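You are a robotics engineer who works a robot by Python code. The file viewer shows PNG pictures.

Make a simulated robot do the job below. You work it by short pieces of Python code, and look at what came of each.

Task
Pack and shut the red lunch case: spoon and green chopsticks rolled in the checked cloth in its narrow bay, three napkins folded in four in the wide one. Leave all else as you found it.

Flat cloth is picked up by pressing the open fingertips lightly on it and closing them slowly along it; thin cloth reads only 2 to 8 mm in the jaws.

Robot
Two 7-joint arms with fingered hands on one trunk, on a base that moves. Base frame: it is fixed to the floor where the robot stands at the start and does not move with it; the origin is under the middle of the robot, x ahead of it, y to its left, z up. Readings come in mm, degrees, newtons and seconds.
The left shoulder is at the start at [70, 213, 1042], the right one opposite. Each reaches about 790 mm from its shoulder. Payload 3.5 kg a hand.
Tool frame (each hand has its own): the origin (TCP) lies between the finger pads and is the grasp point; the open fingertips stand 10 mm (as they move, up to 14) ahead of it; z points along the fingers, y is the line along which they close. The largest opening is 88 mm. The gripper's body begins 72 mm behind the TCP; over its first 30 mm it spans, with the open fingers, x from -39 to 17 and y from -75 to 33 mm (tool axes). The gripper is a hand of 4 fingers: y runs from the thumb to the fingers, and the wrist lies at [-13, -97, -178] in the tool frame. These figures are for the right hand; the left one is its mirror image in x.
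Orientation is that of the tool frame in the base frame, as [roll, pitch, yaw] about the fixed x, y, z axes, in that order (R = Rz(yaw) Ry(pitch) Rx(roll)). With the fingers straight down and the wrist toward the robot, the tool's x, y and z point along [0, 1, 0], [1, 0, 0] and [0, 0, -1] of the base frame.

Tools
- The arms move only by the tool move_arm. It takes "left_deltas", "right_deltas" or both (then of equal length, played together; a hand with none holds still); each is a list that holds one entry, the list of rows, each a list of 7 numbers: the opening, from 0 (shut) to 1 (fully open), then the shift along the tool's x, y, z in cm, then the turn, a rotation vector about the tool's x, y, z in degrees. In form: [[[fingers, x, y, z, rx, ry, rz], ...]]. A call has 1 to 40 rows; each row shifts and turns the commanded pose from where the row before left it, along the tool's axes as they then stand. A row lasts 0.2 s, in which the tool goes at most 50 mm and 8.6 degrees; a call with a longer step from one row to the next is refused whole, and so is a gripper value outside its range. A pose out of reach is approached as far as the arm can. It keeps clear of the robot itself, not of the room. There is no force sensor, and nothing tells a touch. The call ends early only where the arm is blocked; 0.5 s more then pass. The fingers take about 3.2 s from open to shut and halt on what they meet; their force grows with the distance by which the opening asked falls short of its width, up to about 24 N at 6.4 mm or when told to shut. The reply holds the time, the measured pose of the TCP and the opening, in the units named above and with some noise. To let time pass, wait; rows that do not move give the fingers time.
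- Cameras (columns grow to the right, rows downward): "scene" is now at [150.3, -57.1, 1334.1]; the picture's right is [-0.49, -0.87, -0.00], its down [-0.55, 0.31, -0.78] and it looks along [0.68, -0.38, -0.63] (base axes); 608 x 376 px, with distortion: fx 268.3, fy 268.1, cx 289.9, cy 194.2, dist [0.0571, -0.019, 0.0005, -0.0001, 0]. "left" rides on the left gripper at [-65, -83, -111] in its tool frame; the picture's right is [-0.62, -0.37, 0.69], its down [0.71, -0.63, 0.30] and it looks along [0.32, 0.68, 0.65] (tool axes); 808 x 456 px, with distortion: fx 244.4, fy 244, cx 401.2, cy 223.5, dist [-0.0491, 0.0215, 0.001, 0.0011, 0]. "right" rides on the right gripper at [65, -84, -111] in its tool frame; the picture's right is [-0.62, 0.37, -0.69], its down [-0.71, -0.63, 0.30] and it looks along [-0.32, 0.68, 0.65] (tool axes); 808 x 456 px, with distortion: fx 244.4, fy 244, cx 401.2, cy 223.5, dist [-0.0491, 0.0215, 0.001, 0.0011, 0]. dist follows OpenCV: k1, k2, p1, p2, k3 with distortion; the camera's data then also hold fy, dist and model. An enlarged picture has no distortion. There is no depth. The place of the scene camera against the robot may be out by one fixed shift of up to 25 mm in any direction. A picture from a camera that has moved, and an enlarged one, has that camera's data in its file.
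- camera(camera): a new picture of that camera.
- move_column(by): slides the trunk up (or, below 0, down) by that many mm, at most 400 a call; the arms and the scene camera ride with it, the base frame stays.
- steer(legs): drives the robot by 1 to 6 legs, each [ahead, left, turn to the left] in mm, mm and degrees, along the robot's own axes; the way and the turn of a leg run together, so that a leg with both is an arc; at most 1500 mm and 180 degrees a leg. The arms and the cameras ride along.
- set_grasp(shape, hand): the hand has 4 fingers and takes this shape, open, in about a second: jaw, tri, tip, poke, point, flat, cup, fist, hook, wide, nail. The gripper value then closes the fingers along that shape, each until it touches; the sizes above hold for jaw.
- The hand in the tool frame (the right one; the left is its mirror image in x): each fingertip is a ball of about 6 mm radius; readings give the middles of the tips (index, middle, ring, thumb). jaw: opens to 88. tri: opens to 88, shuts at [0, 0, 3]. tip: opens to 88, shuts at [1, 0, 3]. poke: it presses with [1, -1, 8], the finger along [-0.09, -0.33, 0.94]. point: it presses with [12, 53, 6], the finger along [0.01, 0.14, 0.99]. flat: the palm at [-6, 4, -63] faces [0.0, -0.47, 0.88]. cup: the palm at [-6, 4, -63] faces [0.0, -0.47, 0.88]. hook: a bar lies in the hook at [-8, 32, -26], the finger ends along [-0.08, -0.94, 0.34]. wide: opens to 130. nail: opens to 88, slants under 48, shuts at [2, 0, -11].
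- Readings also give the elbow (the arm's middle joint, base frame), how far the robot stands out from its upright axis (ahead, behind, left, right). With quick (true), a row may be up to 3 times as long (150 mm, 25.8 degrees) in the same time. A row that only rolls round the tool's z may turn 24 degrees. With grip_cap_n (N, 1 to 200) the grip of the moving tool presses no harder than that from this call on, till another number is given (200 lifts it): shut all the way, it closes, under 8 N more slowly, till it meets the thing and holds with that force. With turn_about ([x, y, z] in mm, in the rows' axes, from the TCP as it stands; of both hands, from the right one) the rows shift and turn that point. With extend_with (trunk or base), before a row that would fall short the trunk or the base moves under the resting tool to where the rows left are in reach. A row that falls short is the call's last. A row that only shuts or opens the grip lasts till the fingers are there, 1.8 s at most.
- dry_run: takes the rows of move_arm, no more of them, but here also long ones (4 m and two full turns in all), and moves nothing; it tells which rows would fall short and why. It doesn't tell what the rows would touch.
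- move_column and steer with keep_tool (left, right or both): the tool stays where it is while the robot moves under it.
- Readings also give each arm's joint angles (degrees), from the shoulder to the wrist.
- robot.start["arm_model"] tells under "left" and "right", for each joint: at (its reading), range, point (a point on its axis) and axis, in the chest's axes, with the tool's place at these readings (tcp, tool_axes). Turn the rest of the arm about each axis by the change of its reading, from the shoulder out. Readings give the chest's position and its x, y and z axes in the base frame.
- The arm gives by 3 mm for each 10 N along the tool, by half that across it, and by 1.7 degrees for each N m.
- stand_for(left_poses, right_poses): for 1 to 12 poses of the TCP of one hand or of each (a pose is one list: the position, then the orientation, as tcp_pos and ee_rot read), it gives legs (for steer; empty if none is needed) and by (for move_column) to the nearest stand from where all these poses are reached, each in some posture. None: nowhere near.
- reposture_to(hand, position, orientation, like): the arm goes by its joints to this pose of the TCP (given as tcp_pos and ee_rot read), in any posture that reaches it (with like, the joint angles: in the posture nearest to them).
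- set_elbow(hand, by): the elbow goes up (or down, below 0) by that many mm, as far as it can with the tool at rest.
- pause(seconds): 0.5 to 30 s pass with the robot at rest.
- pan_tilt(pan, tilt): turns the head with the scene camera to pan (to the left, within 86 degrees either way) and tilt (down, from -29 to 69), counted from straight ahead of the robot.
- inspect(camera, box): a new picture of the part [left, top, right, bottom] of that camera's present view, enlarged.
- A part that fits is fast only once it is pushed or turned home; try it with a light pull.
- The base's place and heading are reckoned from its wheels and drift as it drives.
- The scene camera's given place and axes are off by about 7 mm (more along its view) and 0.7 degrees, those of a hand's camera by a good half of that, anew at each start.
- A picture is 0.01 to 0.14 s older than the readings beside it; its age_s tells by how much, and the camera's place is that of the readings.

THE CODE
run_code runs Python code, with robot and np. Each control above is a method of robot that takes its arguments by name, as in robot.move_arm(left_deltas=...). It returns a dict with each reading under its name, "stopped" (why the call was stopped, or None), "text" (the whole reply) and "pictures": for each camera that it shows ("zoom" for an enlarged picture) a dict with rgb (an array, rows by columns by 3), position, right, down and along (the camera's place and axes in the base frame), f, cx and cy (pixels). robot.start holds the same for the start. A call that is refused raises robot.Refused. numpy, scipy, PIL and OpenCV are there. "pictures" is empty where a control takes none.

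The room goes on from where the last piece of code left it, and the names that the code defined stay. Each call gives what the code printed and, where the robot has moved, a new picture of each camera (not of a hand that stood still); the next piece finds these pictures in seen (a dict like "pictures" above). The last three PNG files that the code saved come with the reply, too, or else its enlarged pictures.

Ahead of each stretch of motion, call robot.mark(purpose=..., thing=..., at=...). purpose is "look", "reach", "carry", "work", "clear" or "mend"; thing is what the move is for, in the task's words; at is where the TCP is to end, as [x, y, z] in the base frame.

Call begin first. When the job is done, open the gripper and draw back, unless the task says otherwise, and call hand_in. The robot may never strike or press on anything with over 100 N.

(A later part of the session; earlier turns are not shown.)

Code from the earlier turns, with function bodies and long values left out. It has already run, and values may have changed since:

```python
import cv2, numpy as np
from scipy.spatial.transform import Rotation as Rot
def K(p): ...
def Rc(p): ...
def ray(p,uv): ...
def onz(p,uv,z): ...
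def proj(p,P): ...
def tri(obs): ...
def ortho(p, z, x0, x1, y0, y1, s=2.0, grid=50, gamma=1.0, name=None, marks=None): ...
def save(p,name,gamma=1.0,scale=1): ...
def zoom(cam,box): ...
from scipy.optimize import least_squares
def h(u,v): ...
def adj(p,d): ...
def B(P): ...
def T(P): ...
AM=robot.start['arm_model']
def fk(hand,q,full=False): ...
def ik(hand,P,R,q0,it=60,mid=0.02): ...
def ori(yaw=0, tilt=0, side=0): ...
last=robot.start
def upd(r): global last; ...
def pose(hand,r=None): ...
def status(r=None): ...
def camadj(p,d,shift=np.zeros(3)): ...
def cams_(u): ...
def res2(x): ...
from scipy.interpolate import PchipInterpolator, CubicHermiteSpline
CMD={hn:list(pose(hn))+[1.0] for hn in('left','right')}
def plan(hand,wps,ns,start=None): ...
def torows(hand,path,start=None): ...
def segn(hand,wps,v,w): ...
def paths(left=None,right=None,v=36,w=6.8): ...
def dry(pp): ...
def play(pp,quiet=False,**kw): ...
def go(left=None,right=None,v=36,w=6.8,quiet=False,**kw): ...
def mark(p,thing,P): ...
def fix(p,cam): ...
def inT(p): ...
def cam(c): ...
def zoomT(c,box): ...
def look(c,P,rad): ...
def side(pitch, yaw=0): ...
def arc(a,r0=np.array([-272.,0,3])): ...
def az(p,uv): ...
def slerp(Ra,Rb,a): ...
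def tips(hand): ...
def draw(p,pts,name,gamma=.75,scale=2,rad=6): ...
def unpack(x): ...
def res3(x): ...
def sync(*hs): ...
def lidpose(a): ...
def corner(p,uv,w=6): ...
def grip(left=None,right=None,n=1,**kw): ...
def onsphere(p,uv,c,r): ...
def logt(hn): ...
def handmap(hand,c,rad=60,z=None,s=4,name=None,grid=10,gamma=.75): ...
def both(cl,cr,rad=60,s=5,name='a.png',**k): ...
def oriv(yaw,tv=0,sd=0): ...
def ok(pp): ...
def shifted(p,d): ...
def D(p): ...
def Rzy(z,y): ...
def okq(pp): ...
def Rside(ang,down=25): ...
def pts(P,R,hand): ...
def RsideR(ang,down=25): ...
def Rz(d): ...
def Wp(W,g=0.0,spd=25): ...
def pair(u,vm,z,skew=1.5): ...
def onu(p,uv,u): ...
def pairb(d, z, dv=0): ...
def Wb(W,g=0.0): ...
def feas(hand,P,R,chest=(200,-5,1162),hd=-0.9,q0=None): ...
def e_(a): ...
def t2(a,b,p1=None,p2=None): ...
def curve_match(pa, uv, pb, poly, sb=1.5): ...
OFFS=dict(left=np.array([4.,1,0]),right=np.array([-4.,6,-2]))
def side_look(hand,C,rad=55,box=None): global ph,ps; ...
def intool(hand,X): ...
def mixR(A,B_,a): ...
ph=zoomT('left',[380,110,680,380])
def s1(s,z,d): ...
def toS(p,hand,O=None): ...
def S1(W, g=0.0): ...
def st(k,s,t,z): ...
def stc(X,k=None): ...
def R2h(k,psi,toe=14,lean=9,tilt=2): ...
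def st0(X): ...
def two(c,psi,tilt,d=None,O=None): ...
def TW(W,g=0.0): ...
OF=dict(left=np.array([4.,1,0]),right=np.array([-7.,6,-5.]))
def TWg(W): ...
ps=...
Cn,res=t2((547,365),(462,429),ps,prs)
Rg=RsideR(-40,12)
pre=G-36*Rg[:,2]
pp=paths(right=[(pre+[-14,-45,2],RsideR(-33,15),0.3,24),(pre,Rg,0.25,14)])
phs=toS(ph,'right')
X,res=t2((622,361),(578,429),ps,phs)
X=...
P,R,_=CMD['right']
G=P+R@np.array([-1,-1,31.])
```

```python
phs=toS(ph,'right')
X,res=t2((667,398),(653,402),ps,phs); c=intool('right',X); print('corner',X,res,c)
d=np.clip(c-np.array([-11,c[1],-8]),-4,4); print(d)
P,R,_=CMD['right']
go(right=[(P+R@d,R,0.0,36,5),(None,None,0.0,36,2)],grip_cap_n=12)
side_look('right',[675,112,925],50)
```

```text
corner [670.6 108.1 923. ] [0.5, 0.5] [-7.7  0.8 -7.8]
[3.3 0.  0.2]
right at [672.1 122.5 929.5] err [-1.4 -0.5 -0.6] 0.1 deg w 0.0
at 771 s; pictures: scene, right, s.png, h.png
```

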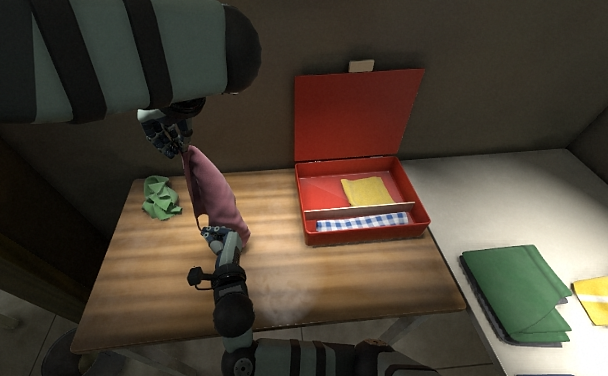

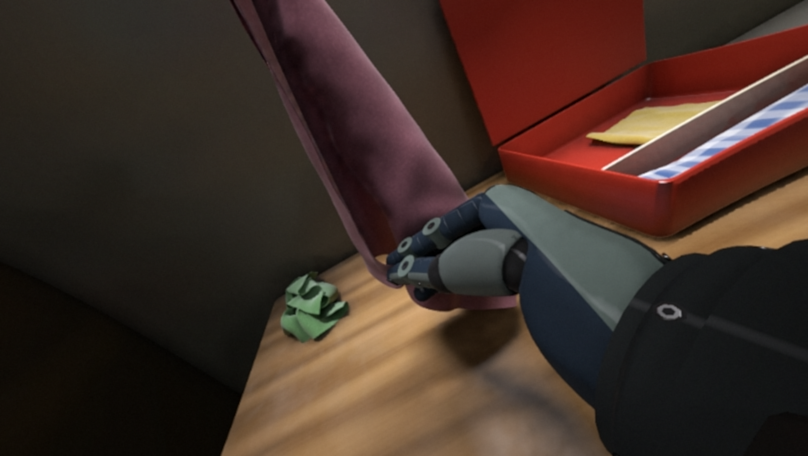

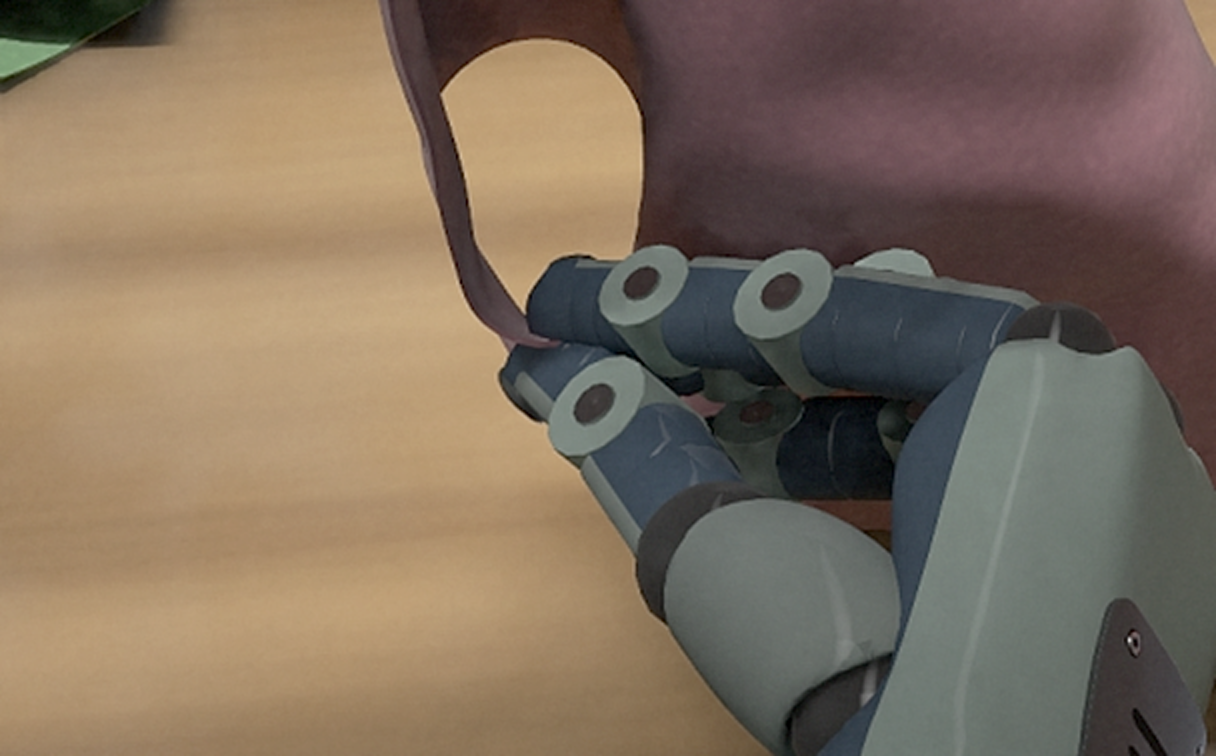

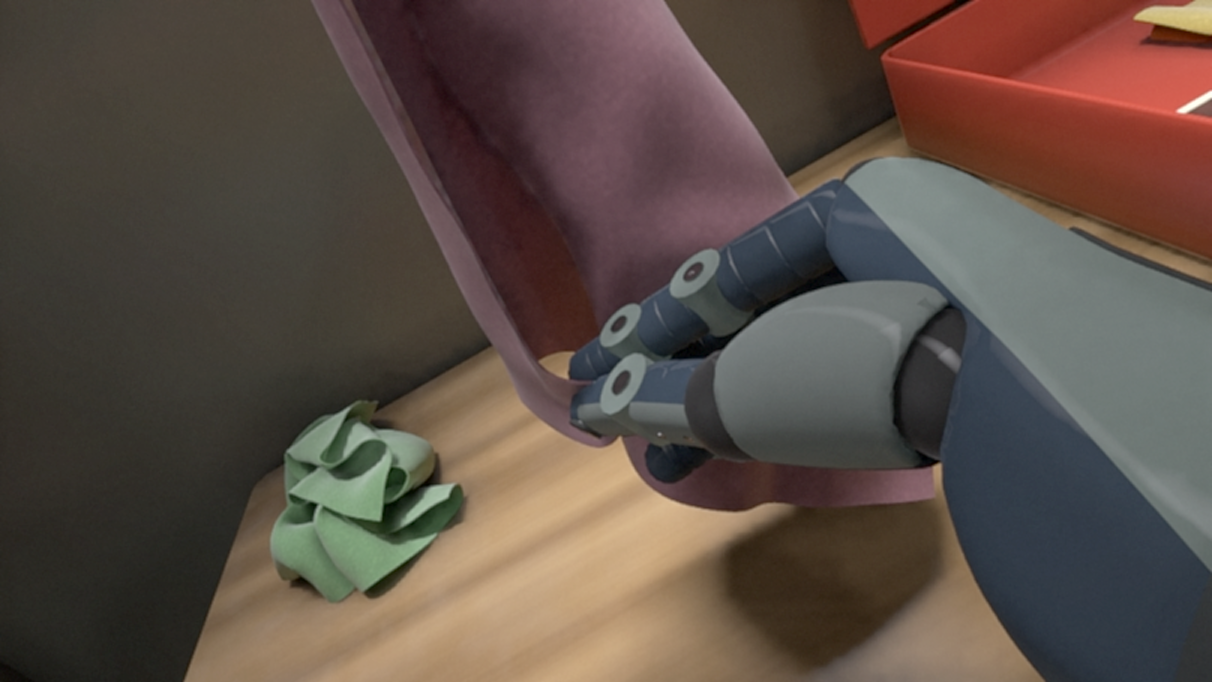

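```python
status()
import inspect as _i
```

```text
left [ 714.7  111.4 1137.6] z [0.0, 0.0, -1.0] y [0.57, 0.82, 0.0] w 3.5 jaw q [150.0, -9.0, 38.0, 86.0, 73.0, -38.0, 33.0] elb [ 431.  144. 1403.]
right [672.1 122.5 929.5] z [0.63, 0.75, -0.21] y [0.77, -0.64, 0.0] w 0.0 jaw q [24.0, -2.0, 99.0, 98.0, -72.0, 36.0, -102.0] elb [ 387. -181.  898.]
t 770.0 stopped None chest [ 197.8   -3.4 1163.6] base [189.0, -50.9, -15.1]
at 771 s; pictures: none, as the robot has not moved
```

```python
ps=cam('scene'); save(ps,'s.png',0.7,2)
ph=cam('right'); save(ph,'h.png',0.7,1.5)
pl=cam('left'); save(pl,'l.png',0.7,1.5)
print(CMD)
```

```text
{'left': [array([ 715.,  110., 1138.]), array([[-0.8,  0.6,  0. ],
       [ 0.6,  0.8,  0. ],
       [ 0. ,  0. , -1. ]]), 0.0], 'right': [array([673.5, 123. , 930.1]), array([[ 0.1,  0.8,  0.6],
       [ 0.2, -0.6,  0.7],
       [ 1. ,  0. , -0.2]]), 0.0]}
at 771 s; pictures: s.png, h.png, l.png
```

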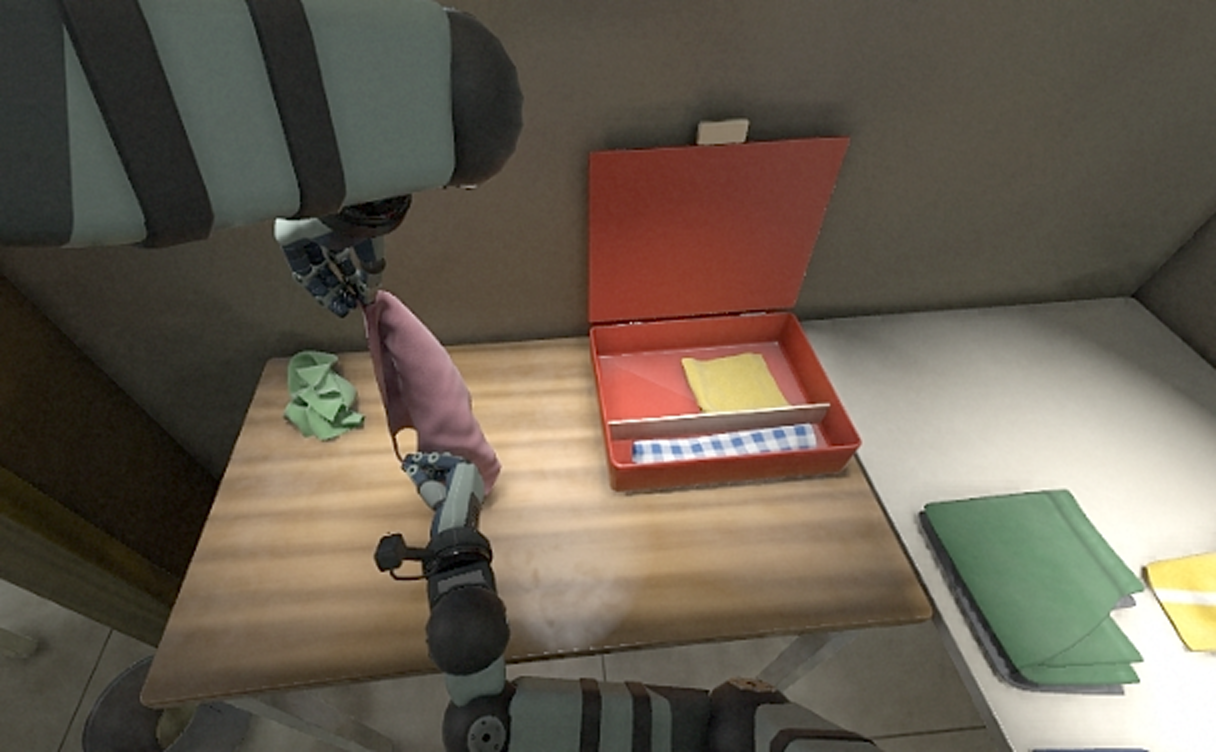

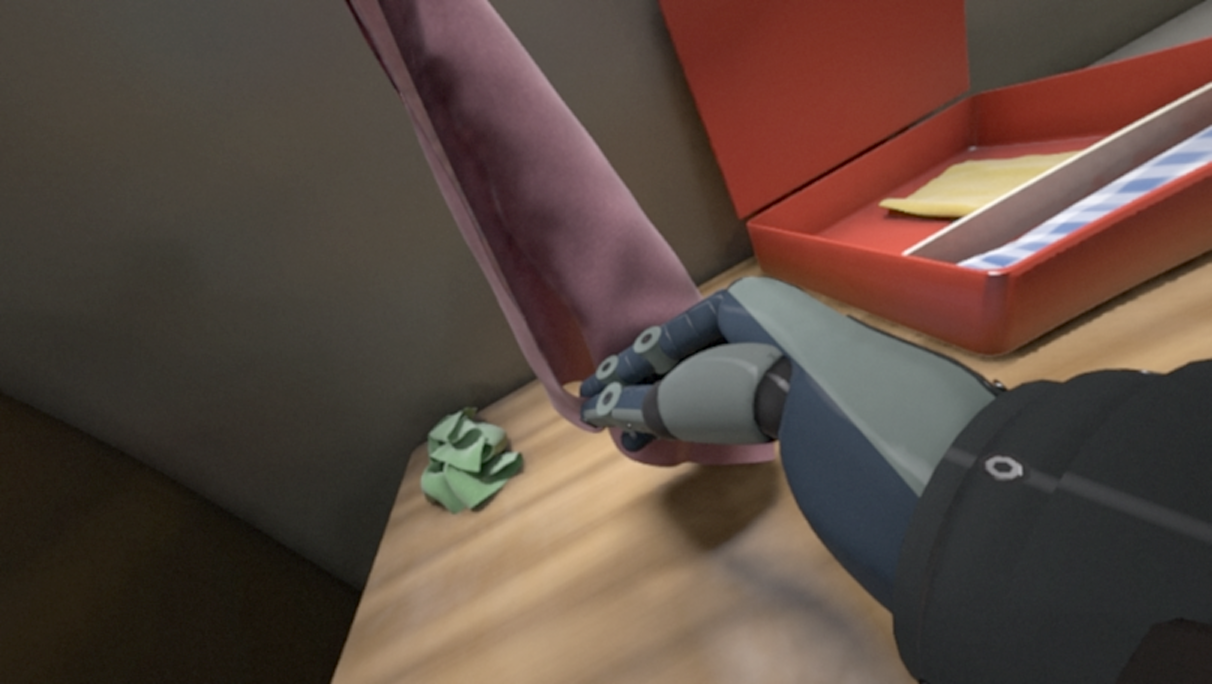

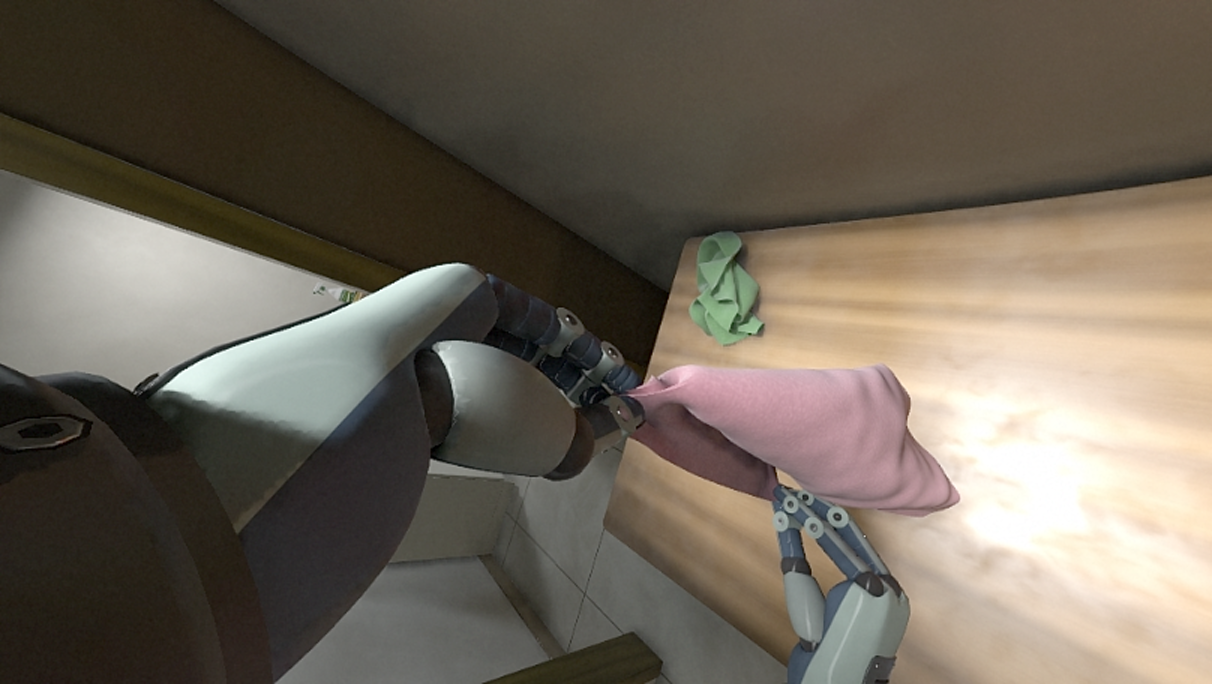

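```python
a=look('scene',[715,110,1110],50); save(a,'s.png',0.6,2)
b=zoomT('left',[380,200,520,330]); save(b,'l.png',0.7,1.5)
c=zoomT('right',[330,210,490,340]); save(c,'h.png',0.7,1.5)
```

```text
at 771 s; pictures: s.png, l.png, h.png
```

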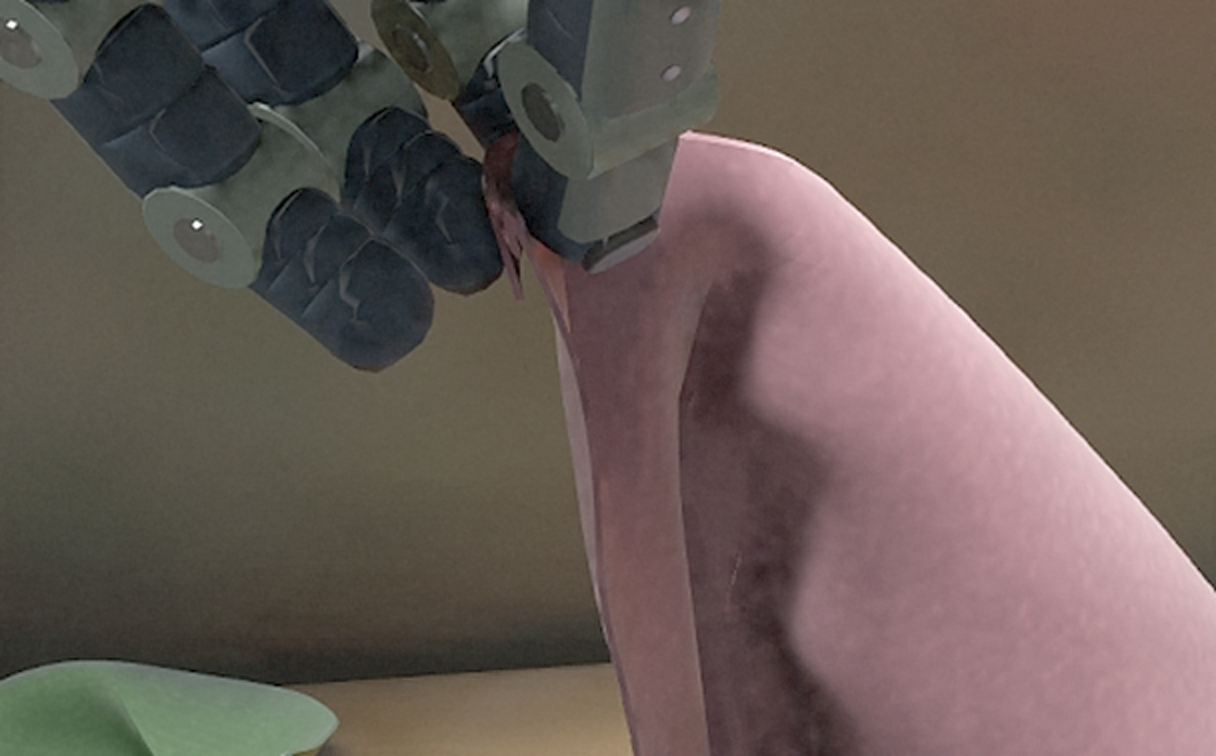

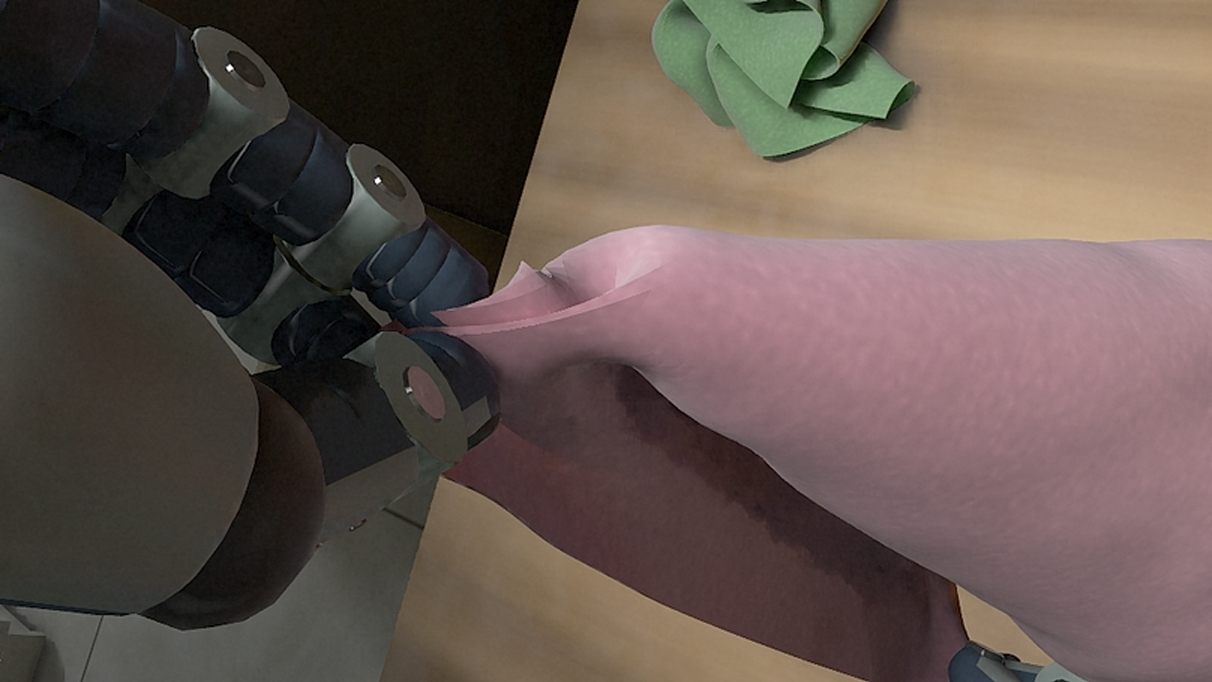

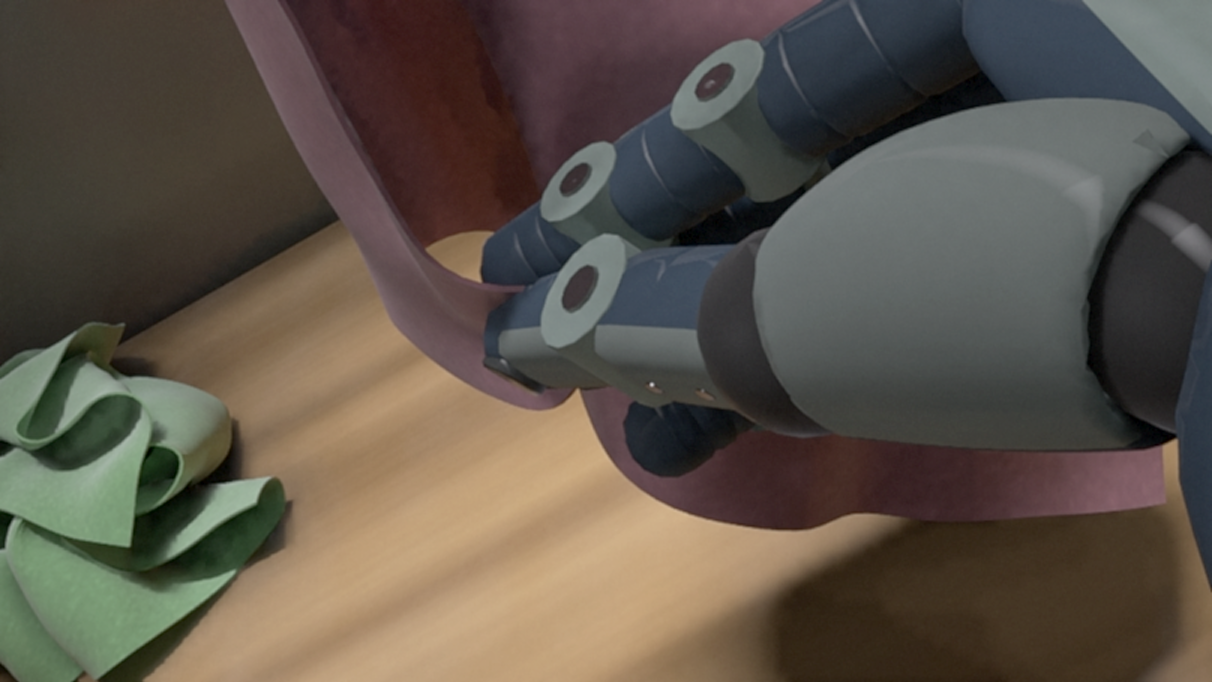

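```python
R0r=CMD['right'][1]; R0l=CMD['left'][1]
Wr=[([662,70,985],mixR(R0r,ori(8),.35),0,30),([662,15,1060],mixR(R0r,ori(8),.72),0,30),([668,-5,1130],ori(8),0,30)]
Wl=[([735,130,1115],mixR(R0l,ori(0),.33),0,30),([755,135,1075],mixR(R0l,ori(0),.66),0,30),([760,130,1020],ori(0),0,30)]
pp=paths(left=Wl,right=Wr)
print(len(pp['left']),ok(pp))
print([round(np.linalg.norm(a[0]-b[0])) for a,b in zip(pp['left'],pp['right'])])
print(robot.dry_run(**{k+'_deltas':[torows(k,x)] for k,x in pp.items()})['text'][:1500])
```

```text
14 rows: right hand would fall short: row 6, 7, 8, 9, 10, 11, 12, 13, 14 (row 6: joint 5, 7 at its end (1 is at the shoulder); short by 18.0 mm and 7.0 degrees; the last pose is in reach with the trunk moved by 100.0 mm; with extend_with the robot looks for a place fro
14 False
[203, 192, 180, 170, 161, 153, 149, 148, 149, 153, 158, 169, 185, 197]
right hand would fall short: row 6, 7, 8, 9, 10, 11, 12, 13, 14 (row 6: joint 5, 7 at its end (1 is at the shoulder); short by 18.0 mm and 7.0 degrees; the last pose is in reach with the trunk moved by 100.0 mm; with extend_with the robot looks for a place from which the rows are in reach)
left fingertips at the last pose, as now bent (base frame): [[774.0, -68.0, 1017.0], [777.0, -54.0, 1017.0], [776.0, -40.0, 1020.0], [766.0, -61.0, 1019.0]]
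right fingertips at the last pose, as now bent (base frame): [[649.0, -165.0, 1126.0], [647.0, -179.0, 1126.0], [642.0, -193.0, 1130.0], [643.0, -171.0, 1127.0]]
at 771 s; pictures: scene
```

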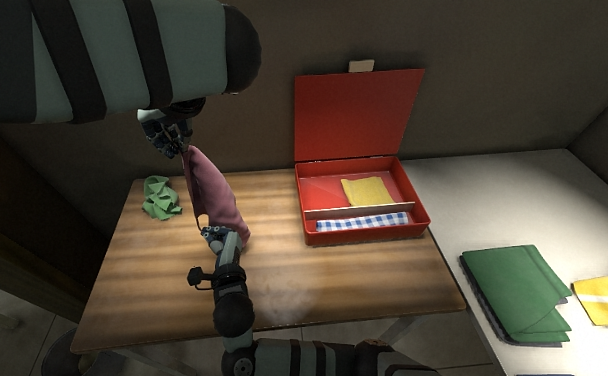

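```python
qr=last['right_joints'] if 'right_joints' in last else None
print([k for k in last if 'right' in k])
def chain(hand,path,q0):
    q=np.array(q0,float); out=[]
    for P,R,g in path:
        q_,ep,er,mg=feas(hand,P,R,(198,-3,1163),q0=q); q=np.array(q_,float); out.append((q_,ep,er,mg))
    return out
for o in chain('right',pp['right'],[24,-2,99,98,-72,36,-102]): print(o)
print(feas('right',CMD['right'][0],CMD['right'][1],(198,-3,1163)))
print(feas('right',[668,-5,1130],ori(8),(198,-3,1163)))
```

```text
['right_tcp_pos', 'right_ee_rot', 'right_gripper_width', 'right_shape', 'right_fingertips', 'right_joint angles', 'right_elbow', "right joints allow a turn about the tool's z of"]
([22, -1, 104, 103, -68, 39, -110], 0, 0, 16)
([24, 1, 104, 109, -70, 45, -118], 0, 0, 14)
([26, 2, 106, 114, -73, 53, -129], 0, 0, 11)
([28, 1, 109, 118, -78, 61, -144], 0, 0, 6)
([23, -9, 120, 121, -84, 64, -172], 2, 0, 0)
([50, 18, 103, 126, -42, 87, -103], 0, 0, 18)
([47, 15, 111, 126, -46, 94, -121], 0, 0, 18)
([48, 12, 117, 126, -48, 101, -133], 0, 0, 14)
([51, 10, 121, 125, -48, 109, -142], 0, 0, 6)
([53, 7, 126, 123, -45, 115, -149], 2, 1, 0)
([53, 2, 134, 120, -34, 115, -153], 23, 7, 0)
([56, -4, 141, 117, -24, 115, -158], 43, 12, 0)
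([59, -8, 146, 112, -17, 115, -161], 59, 17, 0)
([62, -10, 147, 110, -14, 115, -164], 66, 19, 0)
([86, -4, 55, 105, 11, 94, 37], 0, 0, 19)
([145, 10, 67, 105, 61, -12, -2], 0, 0, 23)
at 771 s; pictures: none, as the robot has not moved
```

```python
import itertools
res=[]
for ang,down,zz,vv in itertools.product([-40,-20,0],[12,30,50],[960,1020],[60,10]):
    Wr=[([668,vv,zz],RsideR(ang,down),0,22),([668,-5,1130],ori(8),0,22)]
    pp=paths(right=Wr)
    g=okq(pp)
    if g: res.append((ang,down,zz,vv,len(pp['right'])))
print(res)
```

```text
[]
at 771 s; pictures: scene
```

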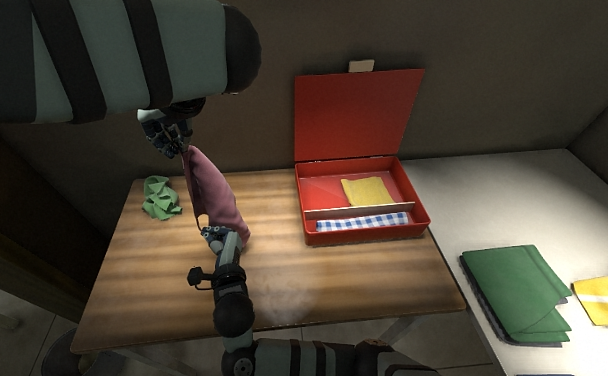

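```python
def nullpath(hand,q0,sgn,n=60,step=5,chest=(198,-3,1163)):
    q=np.array(q0,float); P,R=fk(hand,q); rg=np.array(AM[hand]['range']); prev=None; out=[]
    for i in range(n):
        p,Rq,pt,axs=fk(hand,q,True)
        J=np.vstack([np.cross(axs,p-pt).T/200,axs.T]); nv=np.linalg.svd(J)[2][-1]
        if prev is None:
            e0=pt[3][2]; e1=fk(hand,q+nv,True)[2][3][2]; nv=nv*np.sign(e1-e0)*sgn
        elif nv@prev<0: nv=-nv
        prev=nv; q=q+nv*step
        for _ in range(3):
            p,Rq,pt,axs=fk(hand,q,True); J=np.vstack([np.cross(axs,p-pt).T/200,axs.T])
            e=np.r_[(P-p)/200,Rot.from_matrix(R@Rq.T).as_rotvec()]; q=q+np.degrees(np.linalg.pinv(J)@e)
        out.append((q.copy(),pt[3]+chest,np.minimum(q-rg[:,0],rg[:,1]-q).min()))
    return out
for q,e,m in nullpath('right',last['right_joint angles'],1,70,5)[::4]: print(q.round(0),e.round(0),round(m))
```

```text
[  27.   -1.   96.   98.  -74.   38. -101.] [ 402. -179.  903.] 10
[ 37.  -1.  85.  96. -83.  46. -95.] [ 440. -182.  926.] 1
[ 46.  -2.  73.  94. -91.  55. -90.] [ 473. -177.  955.] -7
[  55.   -5.   62.   91. -100.   64.  -86.] [ 498. -164.  987.] -16
[  63.  -10.   51.   88. -110.   73.  -85.] [ 513. -142. 1017.] -26
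[  67.  -15.   43.   84. -123.   81.  -89.] [ 516. -117. 1037.] -39
[  68.  -20.   40.   80. -137.   86.  -99.] [ 510.  -96. 1044.] -53
[  68.  -23.   40.   76. -150.   89. -113.] [ 503.  -82. 1044.] -66
[  67.  -25.   41.   73. -163.   90. -128.] [ 497.  -72. 1045.] -79
[  68.  -26.   45.   71. -175.   91. -144.] [ 494.  -65. 1047.] -91
[  68.  -27.   48.   71. -187.   91. -159.] [ 494.  -61. 1052.] -103
[  70.  -27.   52.   73. -199.   90. -174.] [ 497.  -61. 1060.] -115
[  72.  -26.   55.   76. -212.   89. -189.] [ 503.  -63. 1070.] -128
[  76.  -26.   56.   80. -225.   86. -203.] [ 510.  -65. 1085.] -141
[  81.  -26.   54.   85. -239.   80. -213.] [ 514.  -62. 1109.] -155
[  89.  -31.   47.   89. -252.   71. -215.] [ 508.  -46. 1140.] -168
[  97.  -38.   39.   92. -262.   61. -213.] [ 489.  -19. 1167.] -178
[ 104.  -46.   31.   95. -271.   52. -208.] [ 458.   10. 1186.] -187
at 771 s; pictures: none, as the robot has not moved
```

```python
CH=np.array([197.8,-3.4,1163.6]); RC=Rz(-0.9)
def fkT(hand,q):
    p,R=fk(hand,q); return CH+RC@p,RC@R
q0=np.array(last['right_joint angles'],float); print(fkT('right',q0)[0],pose('right')[0])
def jpath(hand,q0,q1,Ps,wp=0.3,wm=3.0):
    n=len(Ps); rg=np.array(AM[hand]['range'])
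    x0=np.array([q0+(q1-q0)*(i+1)/(n+1) for i in range(n)])
    def r(x):
        Q=np.vstack([q0,x.reshape(n,7),q1]); out=[np.diff(Q,axis=0).ravel()*0.5,np.diff(Q,2,axis=0).ravel()*1.0]
        F=[fkT(hand,q) for q in Q]
        out.append(np.concatenate([(F[i+1][0]-Ps[i])*wp for i in range(n)]))
        out.append(np.concatenate([np.degrees(Rot.from_matrix(F[i][1].T@F[i+1][1]).as_rotvec())*1.2 for i in range(n+1)]))
        mg=np.minimum(Q-rg[:,0],rg[:,1]-Q)[1:-1]; out.append(np.clip(14-mg,0,None).ravel()*wm)
        return np.concatenate(out)
    s=least_squares(r,x0.ravel(),max_nfev=40)
    return np.vstack([s.x.reshape(n,7),q1])
q1=np.array(feas('right',[668,-5,1130],ori(8),CH)[0],float)
n=11; P0=pose('right')[0]; P1=np.array([668,-5,1130.])
Ps=[P0+(P1-P0)*(i+1)/(n+1) for i in range(n)]
Q=jpath('right',q0,q1,Ps)
for q in Q:
    p,R=fkT('right',q); print(q.round(0),p.round(0),'z',R[:,2].round(2),'y',R[:,1].round(2))
```

```text
[670.7 124.5 931.7] [672.1 122.5 929.5]
[ 33.  10.  96. 105. -60.  42. -91.] [678. 115. 944.] z [ 0.5  0.8 -0.2] y [ 0.9 -0.5  0.1]
[ 43.  19.  92. 112. -47.  46. -79.] [678. 103. 960.] z [ 0.4  0.9 -0.3] y [ 0.9 -0.4  0.1]
[ 53.  27.  89. 117. -33.  48. -67.] [675.  92. 978.] z [ 0.3  0.9 -0.3] y [ 0.9 -0.3  0.2]
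[ 65.  33.  86. 121. -18.  48. -54.] [673.  81. 995.] z [ 0.2  0.9 -0.4] y [ 1.  -0.1  0.2]
[ 76.  37.  83. 123.  -4.  45. -42.] [ 672.   70. 1011.] z [ 0.2  0.8 -0.5] y [ 1.  -0.1  0.3]
[ 88.  38.  81. 124.  10.  40. -30.] [ 672.   59. 1027.] z [ 0.1  0.8 -0.6] y [1.  0.  0.3]
[100.  38.  78. 124.  22.  33. -20.] [ 673.   48. 1044.] z [ 0.1  0.7 -0.7] y [1.  0.1 0.2]
[111.  35.  77. 122.  33.  25. -12.] [ 673.   38. 1061.] z [ 0.1  0.6 -0.8] y [1.  0.2 0.2]
[121.  31.  75. 119.  42.  16.  -7.] [ 673.   27. 1078.] z [ 0.   0.5 -0.9] y [1.  0.2 0.2]
[130.  25.  73. 115.  50.   7.  -3.] [ 673.   16. 1095.] z [ 0.   0.3 -0.9] y [1.  0.2 0.1]
[138.  18.  70. 110.  56.  -3.  -2.] [ 671.    6. 1111.] z [ 0.   0.2 -1. ] y [1.  0.2 0. ]
[144.  10.  67. 105.  61. -12.  -2.] [ 666.   -6. 1124.] z [-0. -0. -1.] y [ 1.   0.1 -0. ]
at 771 s; pictures: none, as the robot has not moved
```

```python
def fromQ(hand,Q,g=0.0,sub=1):
    P0,R0_=CMD[hand][:2]; p0,r0=fkT(hand,last[hand+'_joint angles']); dP=P0-p0; dR=R0_@r0.T
    Qa=np.vstack([last[hand+'_joint angles'],Q]); t=np.arange(len(Qa)); tt=np.linspace(0,len(Q),int(len(Q)*sub)+1)[1:]
    out=[]
    for q in PchipInterpolator(t,Qa)(tt):
        p,R=fkT(hand,q); out.append((p+dP,dR@R,g))
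    return out
for sub in (1.5,2.5):
    pr_=fromQ('right',Q,0,sub); print(len(pr_),ok({'right':pr_}))
for a in np.linspace(0,1,9):
    p,R=fkT('right',q0+(q1-q0)*a); print(p.round(0),R[:,2].round(2))
```

```text
18 rows: right hand would fall short: row 17, 18 (row 17: the arm would meet the other arm; short by 9.0 mm and 5.0 degrees; the last pose is in reach with the trunk moved by 100.0 mm; with extend_with the robot looks for a place from which the rows are in reach)
18 False
30 rows: right hand would fall short: row 28, 29, 30 (row 28: the arm would meet the other arm; short by 6.0 mm and 4.0 degrees; the last pose is in reach with the trunk moved by 100.0 mm; with extend_with the robot looks for a place from which the rows are in reach)
30 False
[671. 124. 932.] [ 0.6  0.8 -0.2]
[ 665.  195. 1039.] [ 0.4  0.9 -0. ]
[ 618.  252. 1100.] [0.1 1.  0. ]
[ 566.  284. 1110.] [-0.2  1.  -0.2]
[ 537.  283. 1083.] [-0.3  0.8 -0.5]
[ 547.  247. 1048.] [-0.3  0.6 -0.7]
[ 586.  181. 1034.] [-0.3  0.3 -0.9]
[ 635.   93. 1059.] [-0.1  0.1 -1. ]
[ 666.   -6. 1124.] [-0. -0. -1.]
at 771 s; pictures: scene
```

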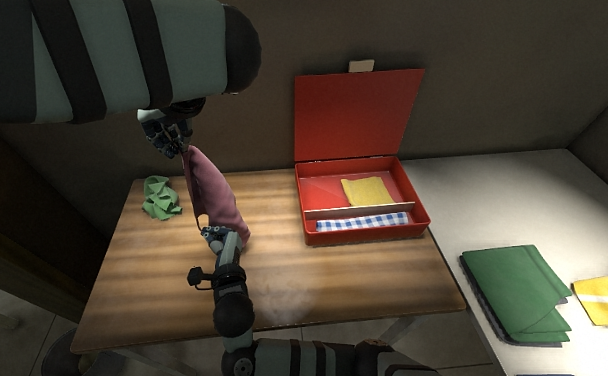

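```python
pr_=fromQ('right',Q,0,1.5); pr_[-1]=(np.array([668,-5,1130.]),ori(8),0.0)
Wl=[([735,135,1120],mixR(R0l,ori(0),.33),0),([750,145,1085],mixR(R0l,ori(0),.66),0),([755,140,1035],ori(0),0)]
pl_=plan('left',Wl,[6,6,6])
pp={'left':pl_,'right':pr_}
print([round(np.linalg.norm(a[0]-b[0])) for a,b in zip(pl_,pr_)])
for k in pp:
    rows=np.array(torows(k,pp[k])); print(np.linalg.norm(rows[:,1:4],axis=1).max(),np.linalg.norm(rows[:,4:],axis=1).max())
if ok(pp):
    mark('carry','pink napkin',[668,-5,1130]); play(pp); status()
    ps=cam('scene'); save(ps,'s.png',0.7,2)
```

```text
[203, 191, 179, 168, 158, 151, 144, 138, 135, 132, 133, 134, 138, 145, 154, 165, 178, 194]
1.0167948159778133 3.6945163073521274
1.7857937801385688 6.944840427166804
left at [ 754.5  141.5 1035.1] err [-0.5  1.5  0.1] 0.3 deg w 3.5
right at [ 666.8   -4.3 1128.9] err [-1.2  0.7 -1.1] 0.1 deg w 0.0
left [ 754.5  141.5 1035.1] z [0.0, -0.0, -1.0] y [1.0, 0.0, 0.0] w 3.5 jaw q [144.0, 17.0, 32.0, 107.0, 36.0, -2.0, -7.0] elb [ 459.  277. 1380.]
right [ 666.8   -4.3 1128.9] z [0.0, -0.0, -1.0] y [0.99, 0.14, -0.0] w 0.0 jaw q [128.0, 12.0, 89.0, 101.0, 84.0, -2.0, -8.0] elb [ 491. -258. 1346.]
t 775.4 stopped None chest [ 197.8   -2.1 1163. ] base [188.9, -50.8, -15.1]
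at 776 s; pictures: scene, right, left, s.png
```

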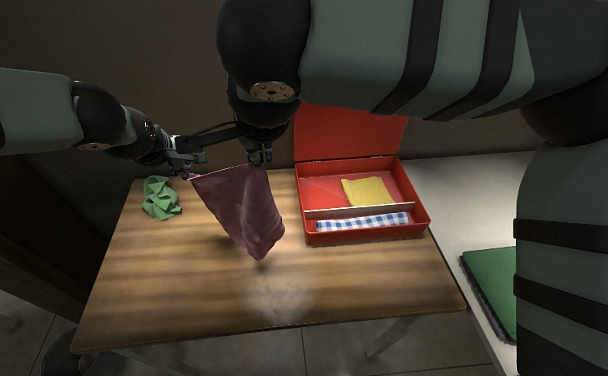

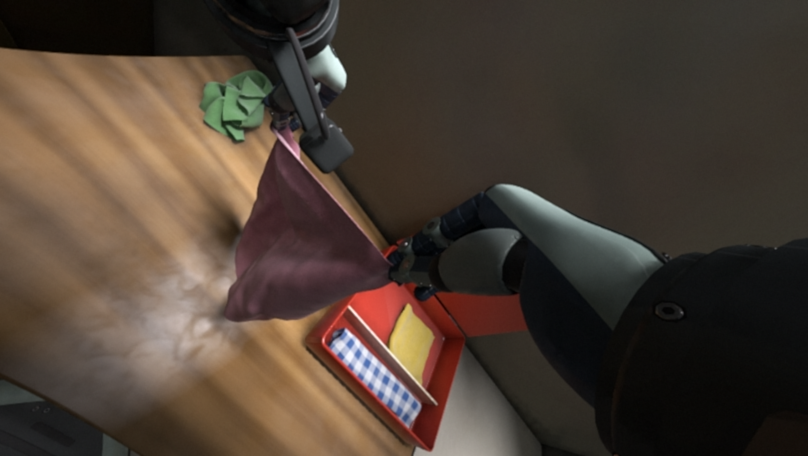

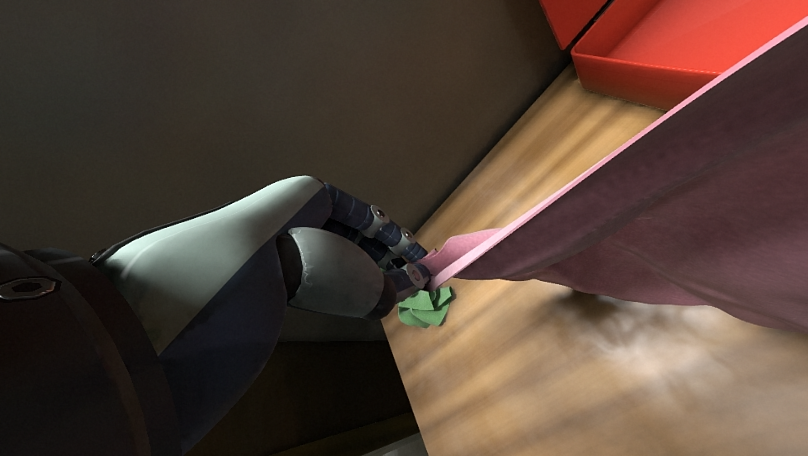

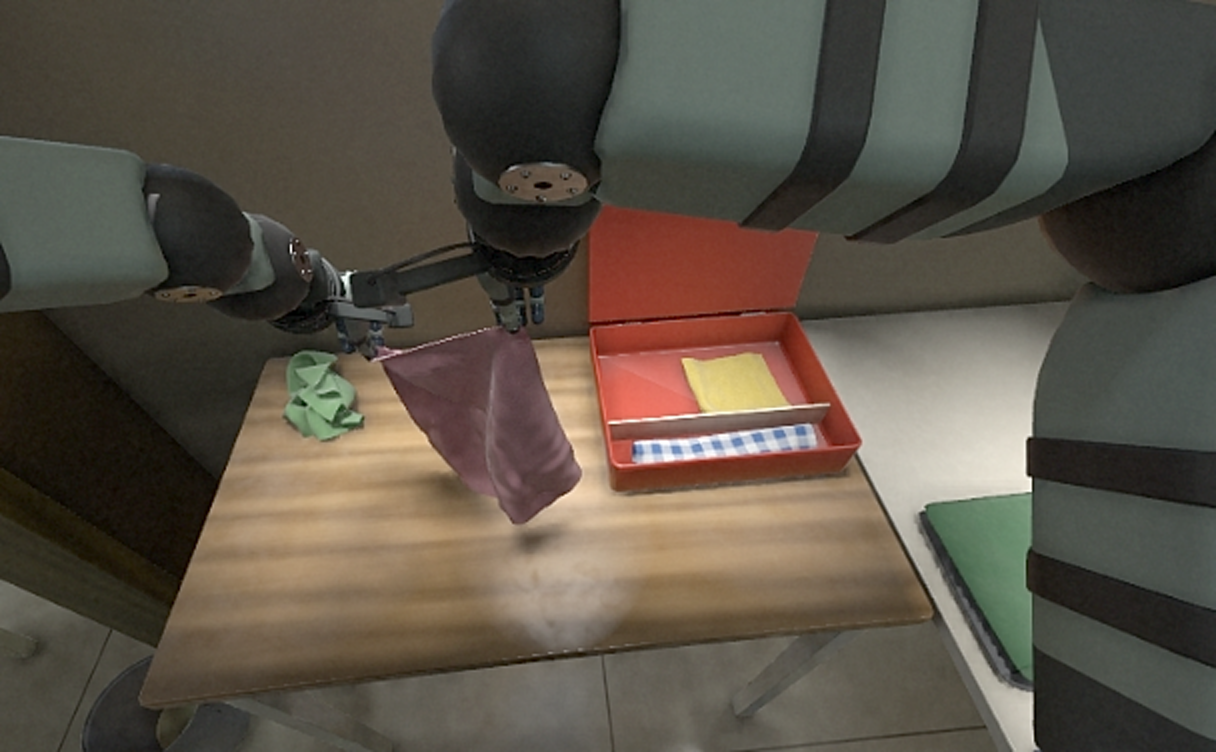

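```python
pp=paths(left=[([752,138,1028],ori(0),0.22,None,3),([725,175,965],mixR(ori(0),Rside(10,25),.55),0.36,20)])
if ok(pp):
    mark('clear','pink napkin',[725,175,965]); play(pp); upd(robot.pause(seconds=2.5))
    ps=look('scene',[680,20,960],130); save(ps,'s.png',0.7,2)
    ph=cam('left'); save(ph,'h.png',0.7,1.5); status()
```

```text
left at [724.6 175.1 964.3] err [-0.4  0.1 -0.7] 0.2 deg w 30.4
left [724.5 175.2 964.2] z [-0.08, -0.58, -0.81] y [1.0, -0.09, -0.03] w 30.4 jaw q [132.0, 51.0, 24.0, 110.0, 5.0, -5.0, -25.0] elb [ 435.  427. 1275.]
right [ 667.6   -4.4 1129.8] z [-0.0, -0.0, -1.0] y [0.99, 0.14, -0.0] w 0.0 jaw q [129.0, 13.0, 89.0, 101.0, 84.0, -2.0, -9.0] elb [ 491. -258. 1346.]
t 785.2 stopped None chest [ 198.5   -1.9 1163. ] base [189.0, -50.9, -15.1]
at 785 s; pictures: scene, left, s.png, h.png
```

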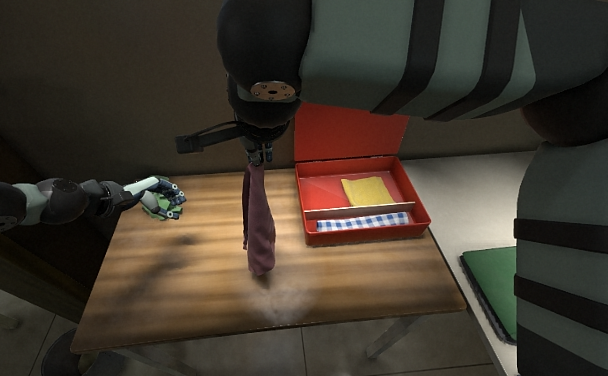

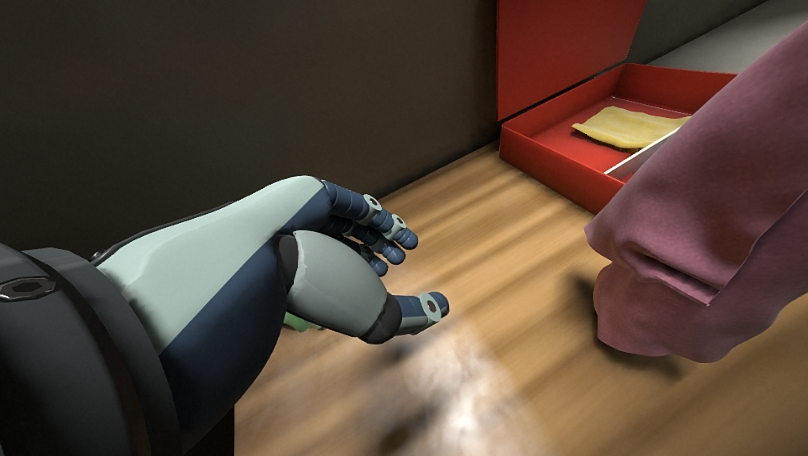

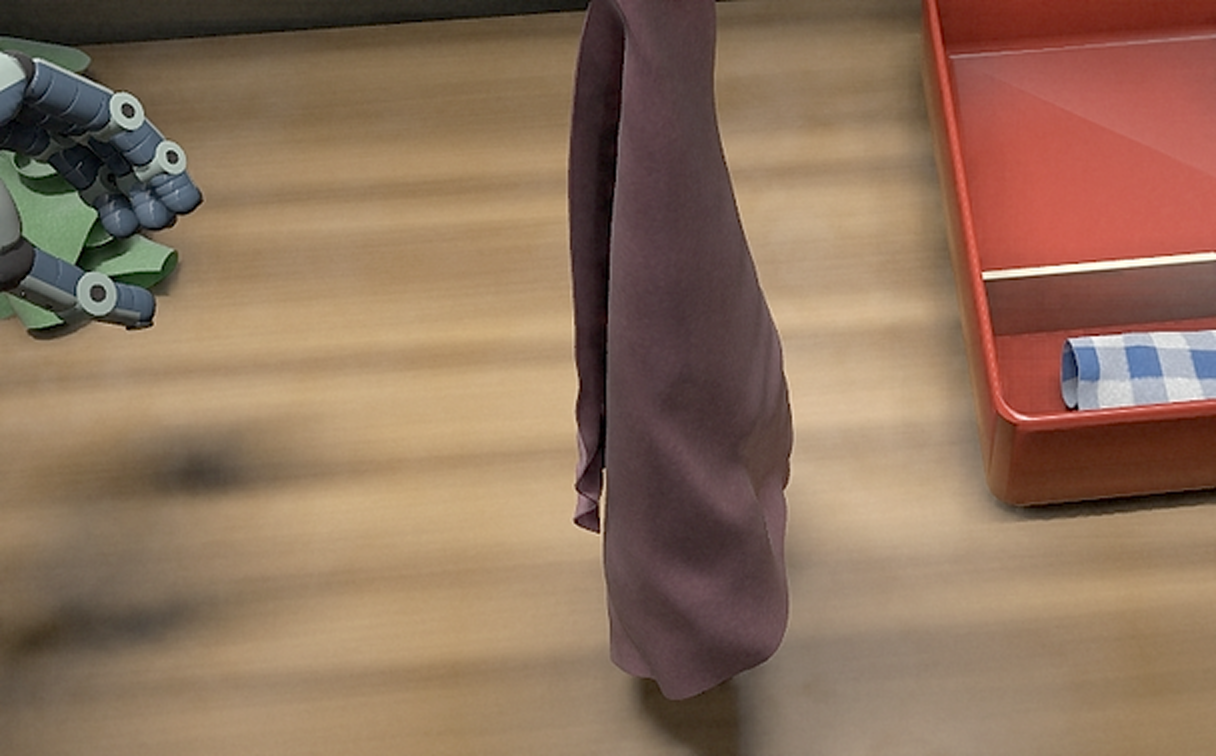

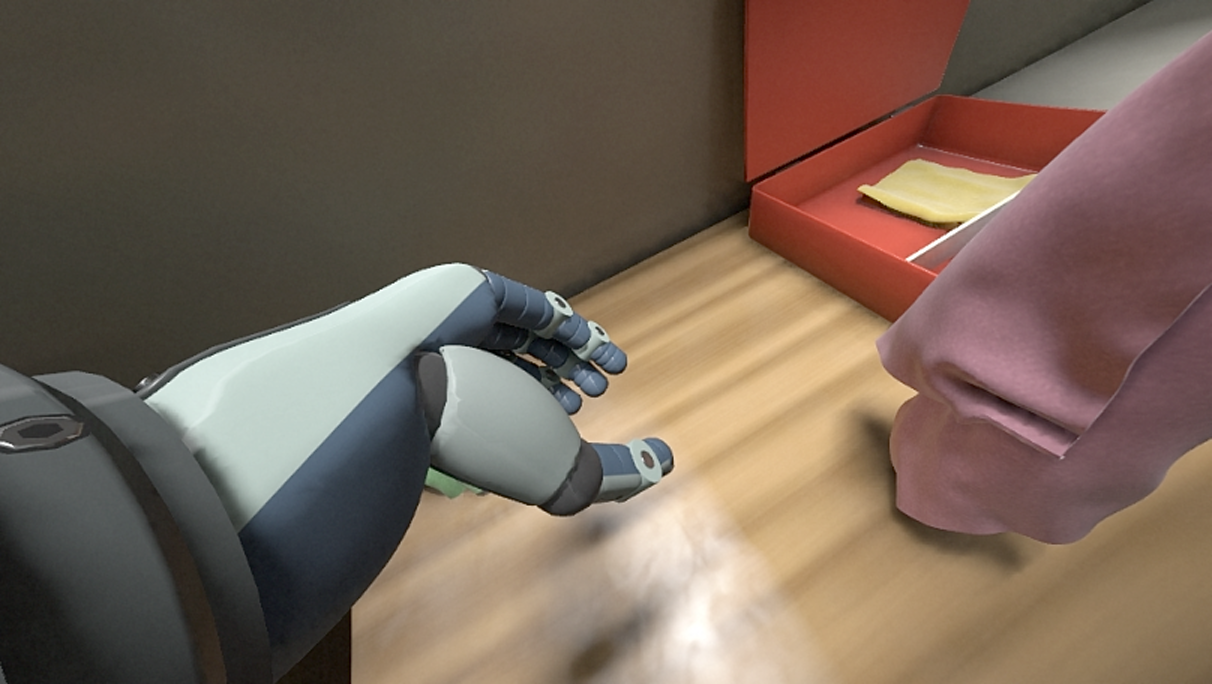

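```python
X,e=t2((598,531),(1062,457),ps,toS(ph,'left',OF)); print(X,e)
ps=look('scene',X,60); save(ps,'s.png',0.6,2)
ph=zoomT('left',[560,150,808,390]); save(ph,'h.png',0.7,1.5)
pr=zoomT('right',[180,170,460,400]); save(pr,'r.png',0.6,1.5)
print(OFFS)
```

```text
[629.1  32.5 914.2] [0.7, 0.7]
{'left': array([4., 1., 0.]), 'right': array([-4.,  6., -2.])}
at 785 s; pictures: s.png, h.png, r.png
```

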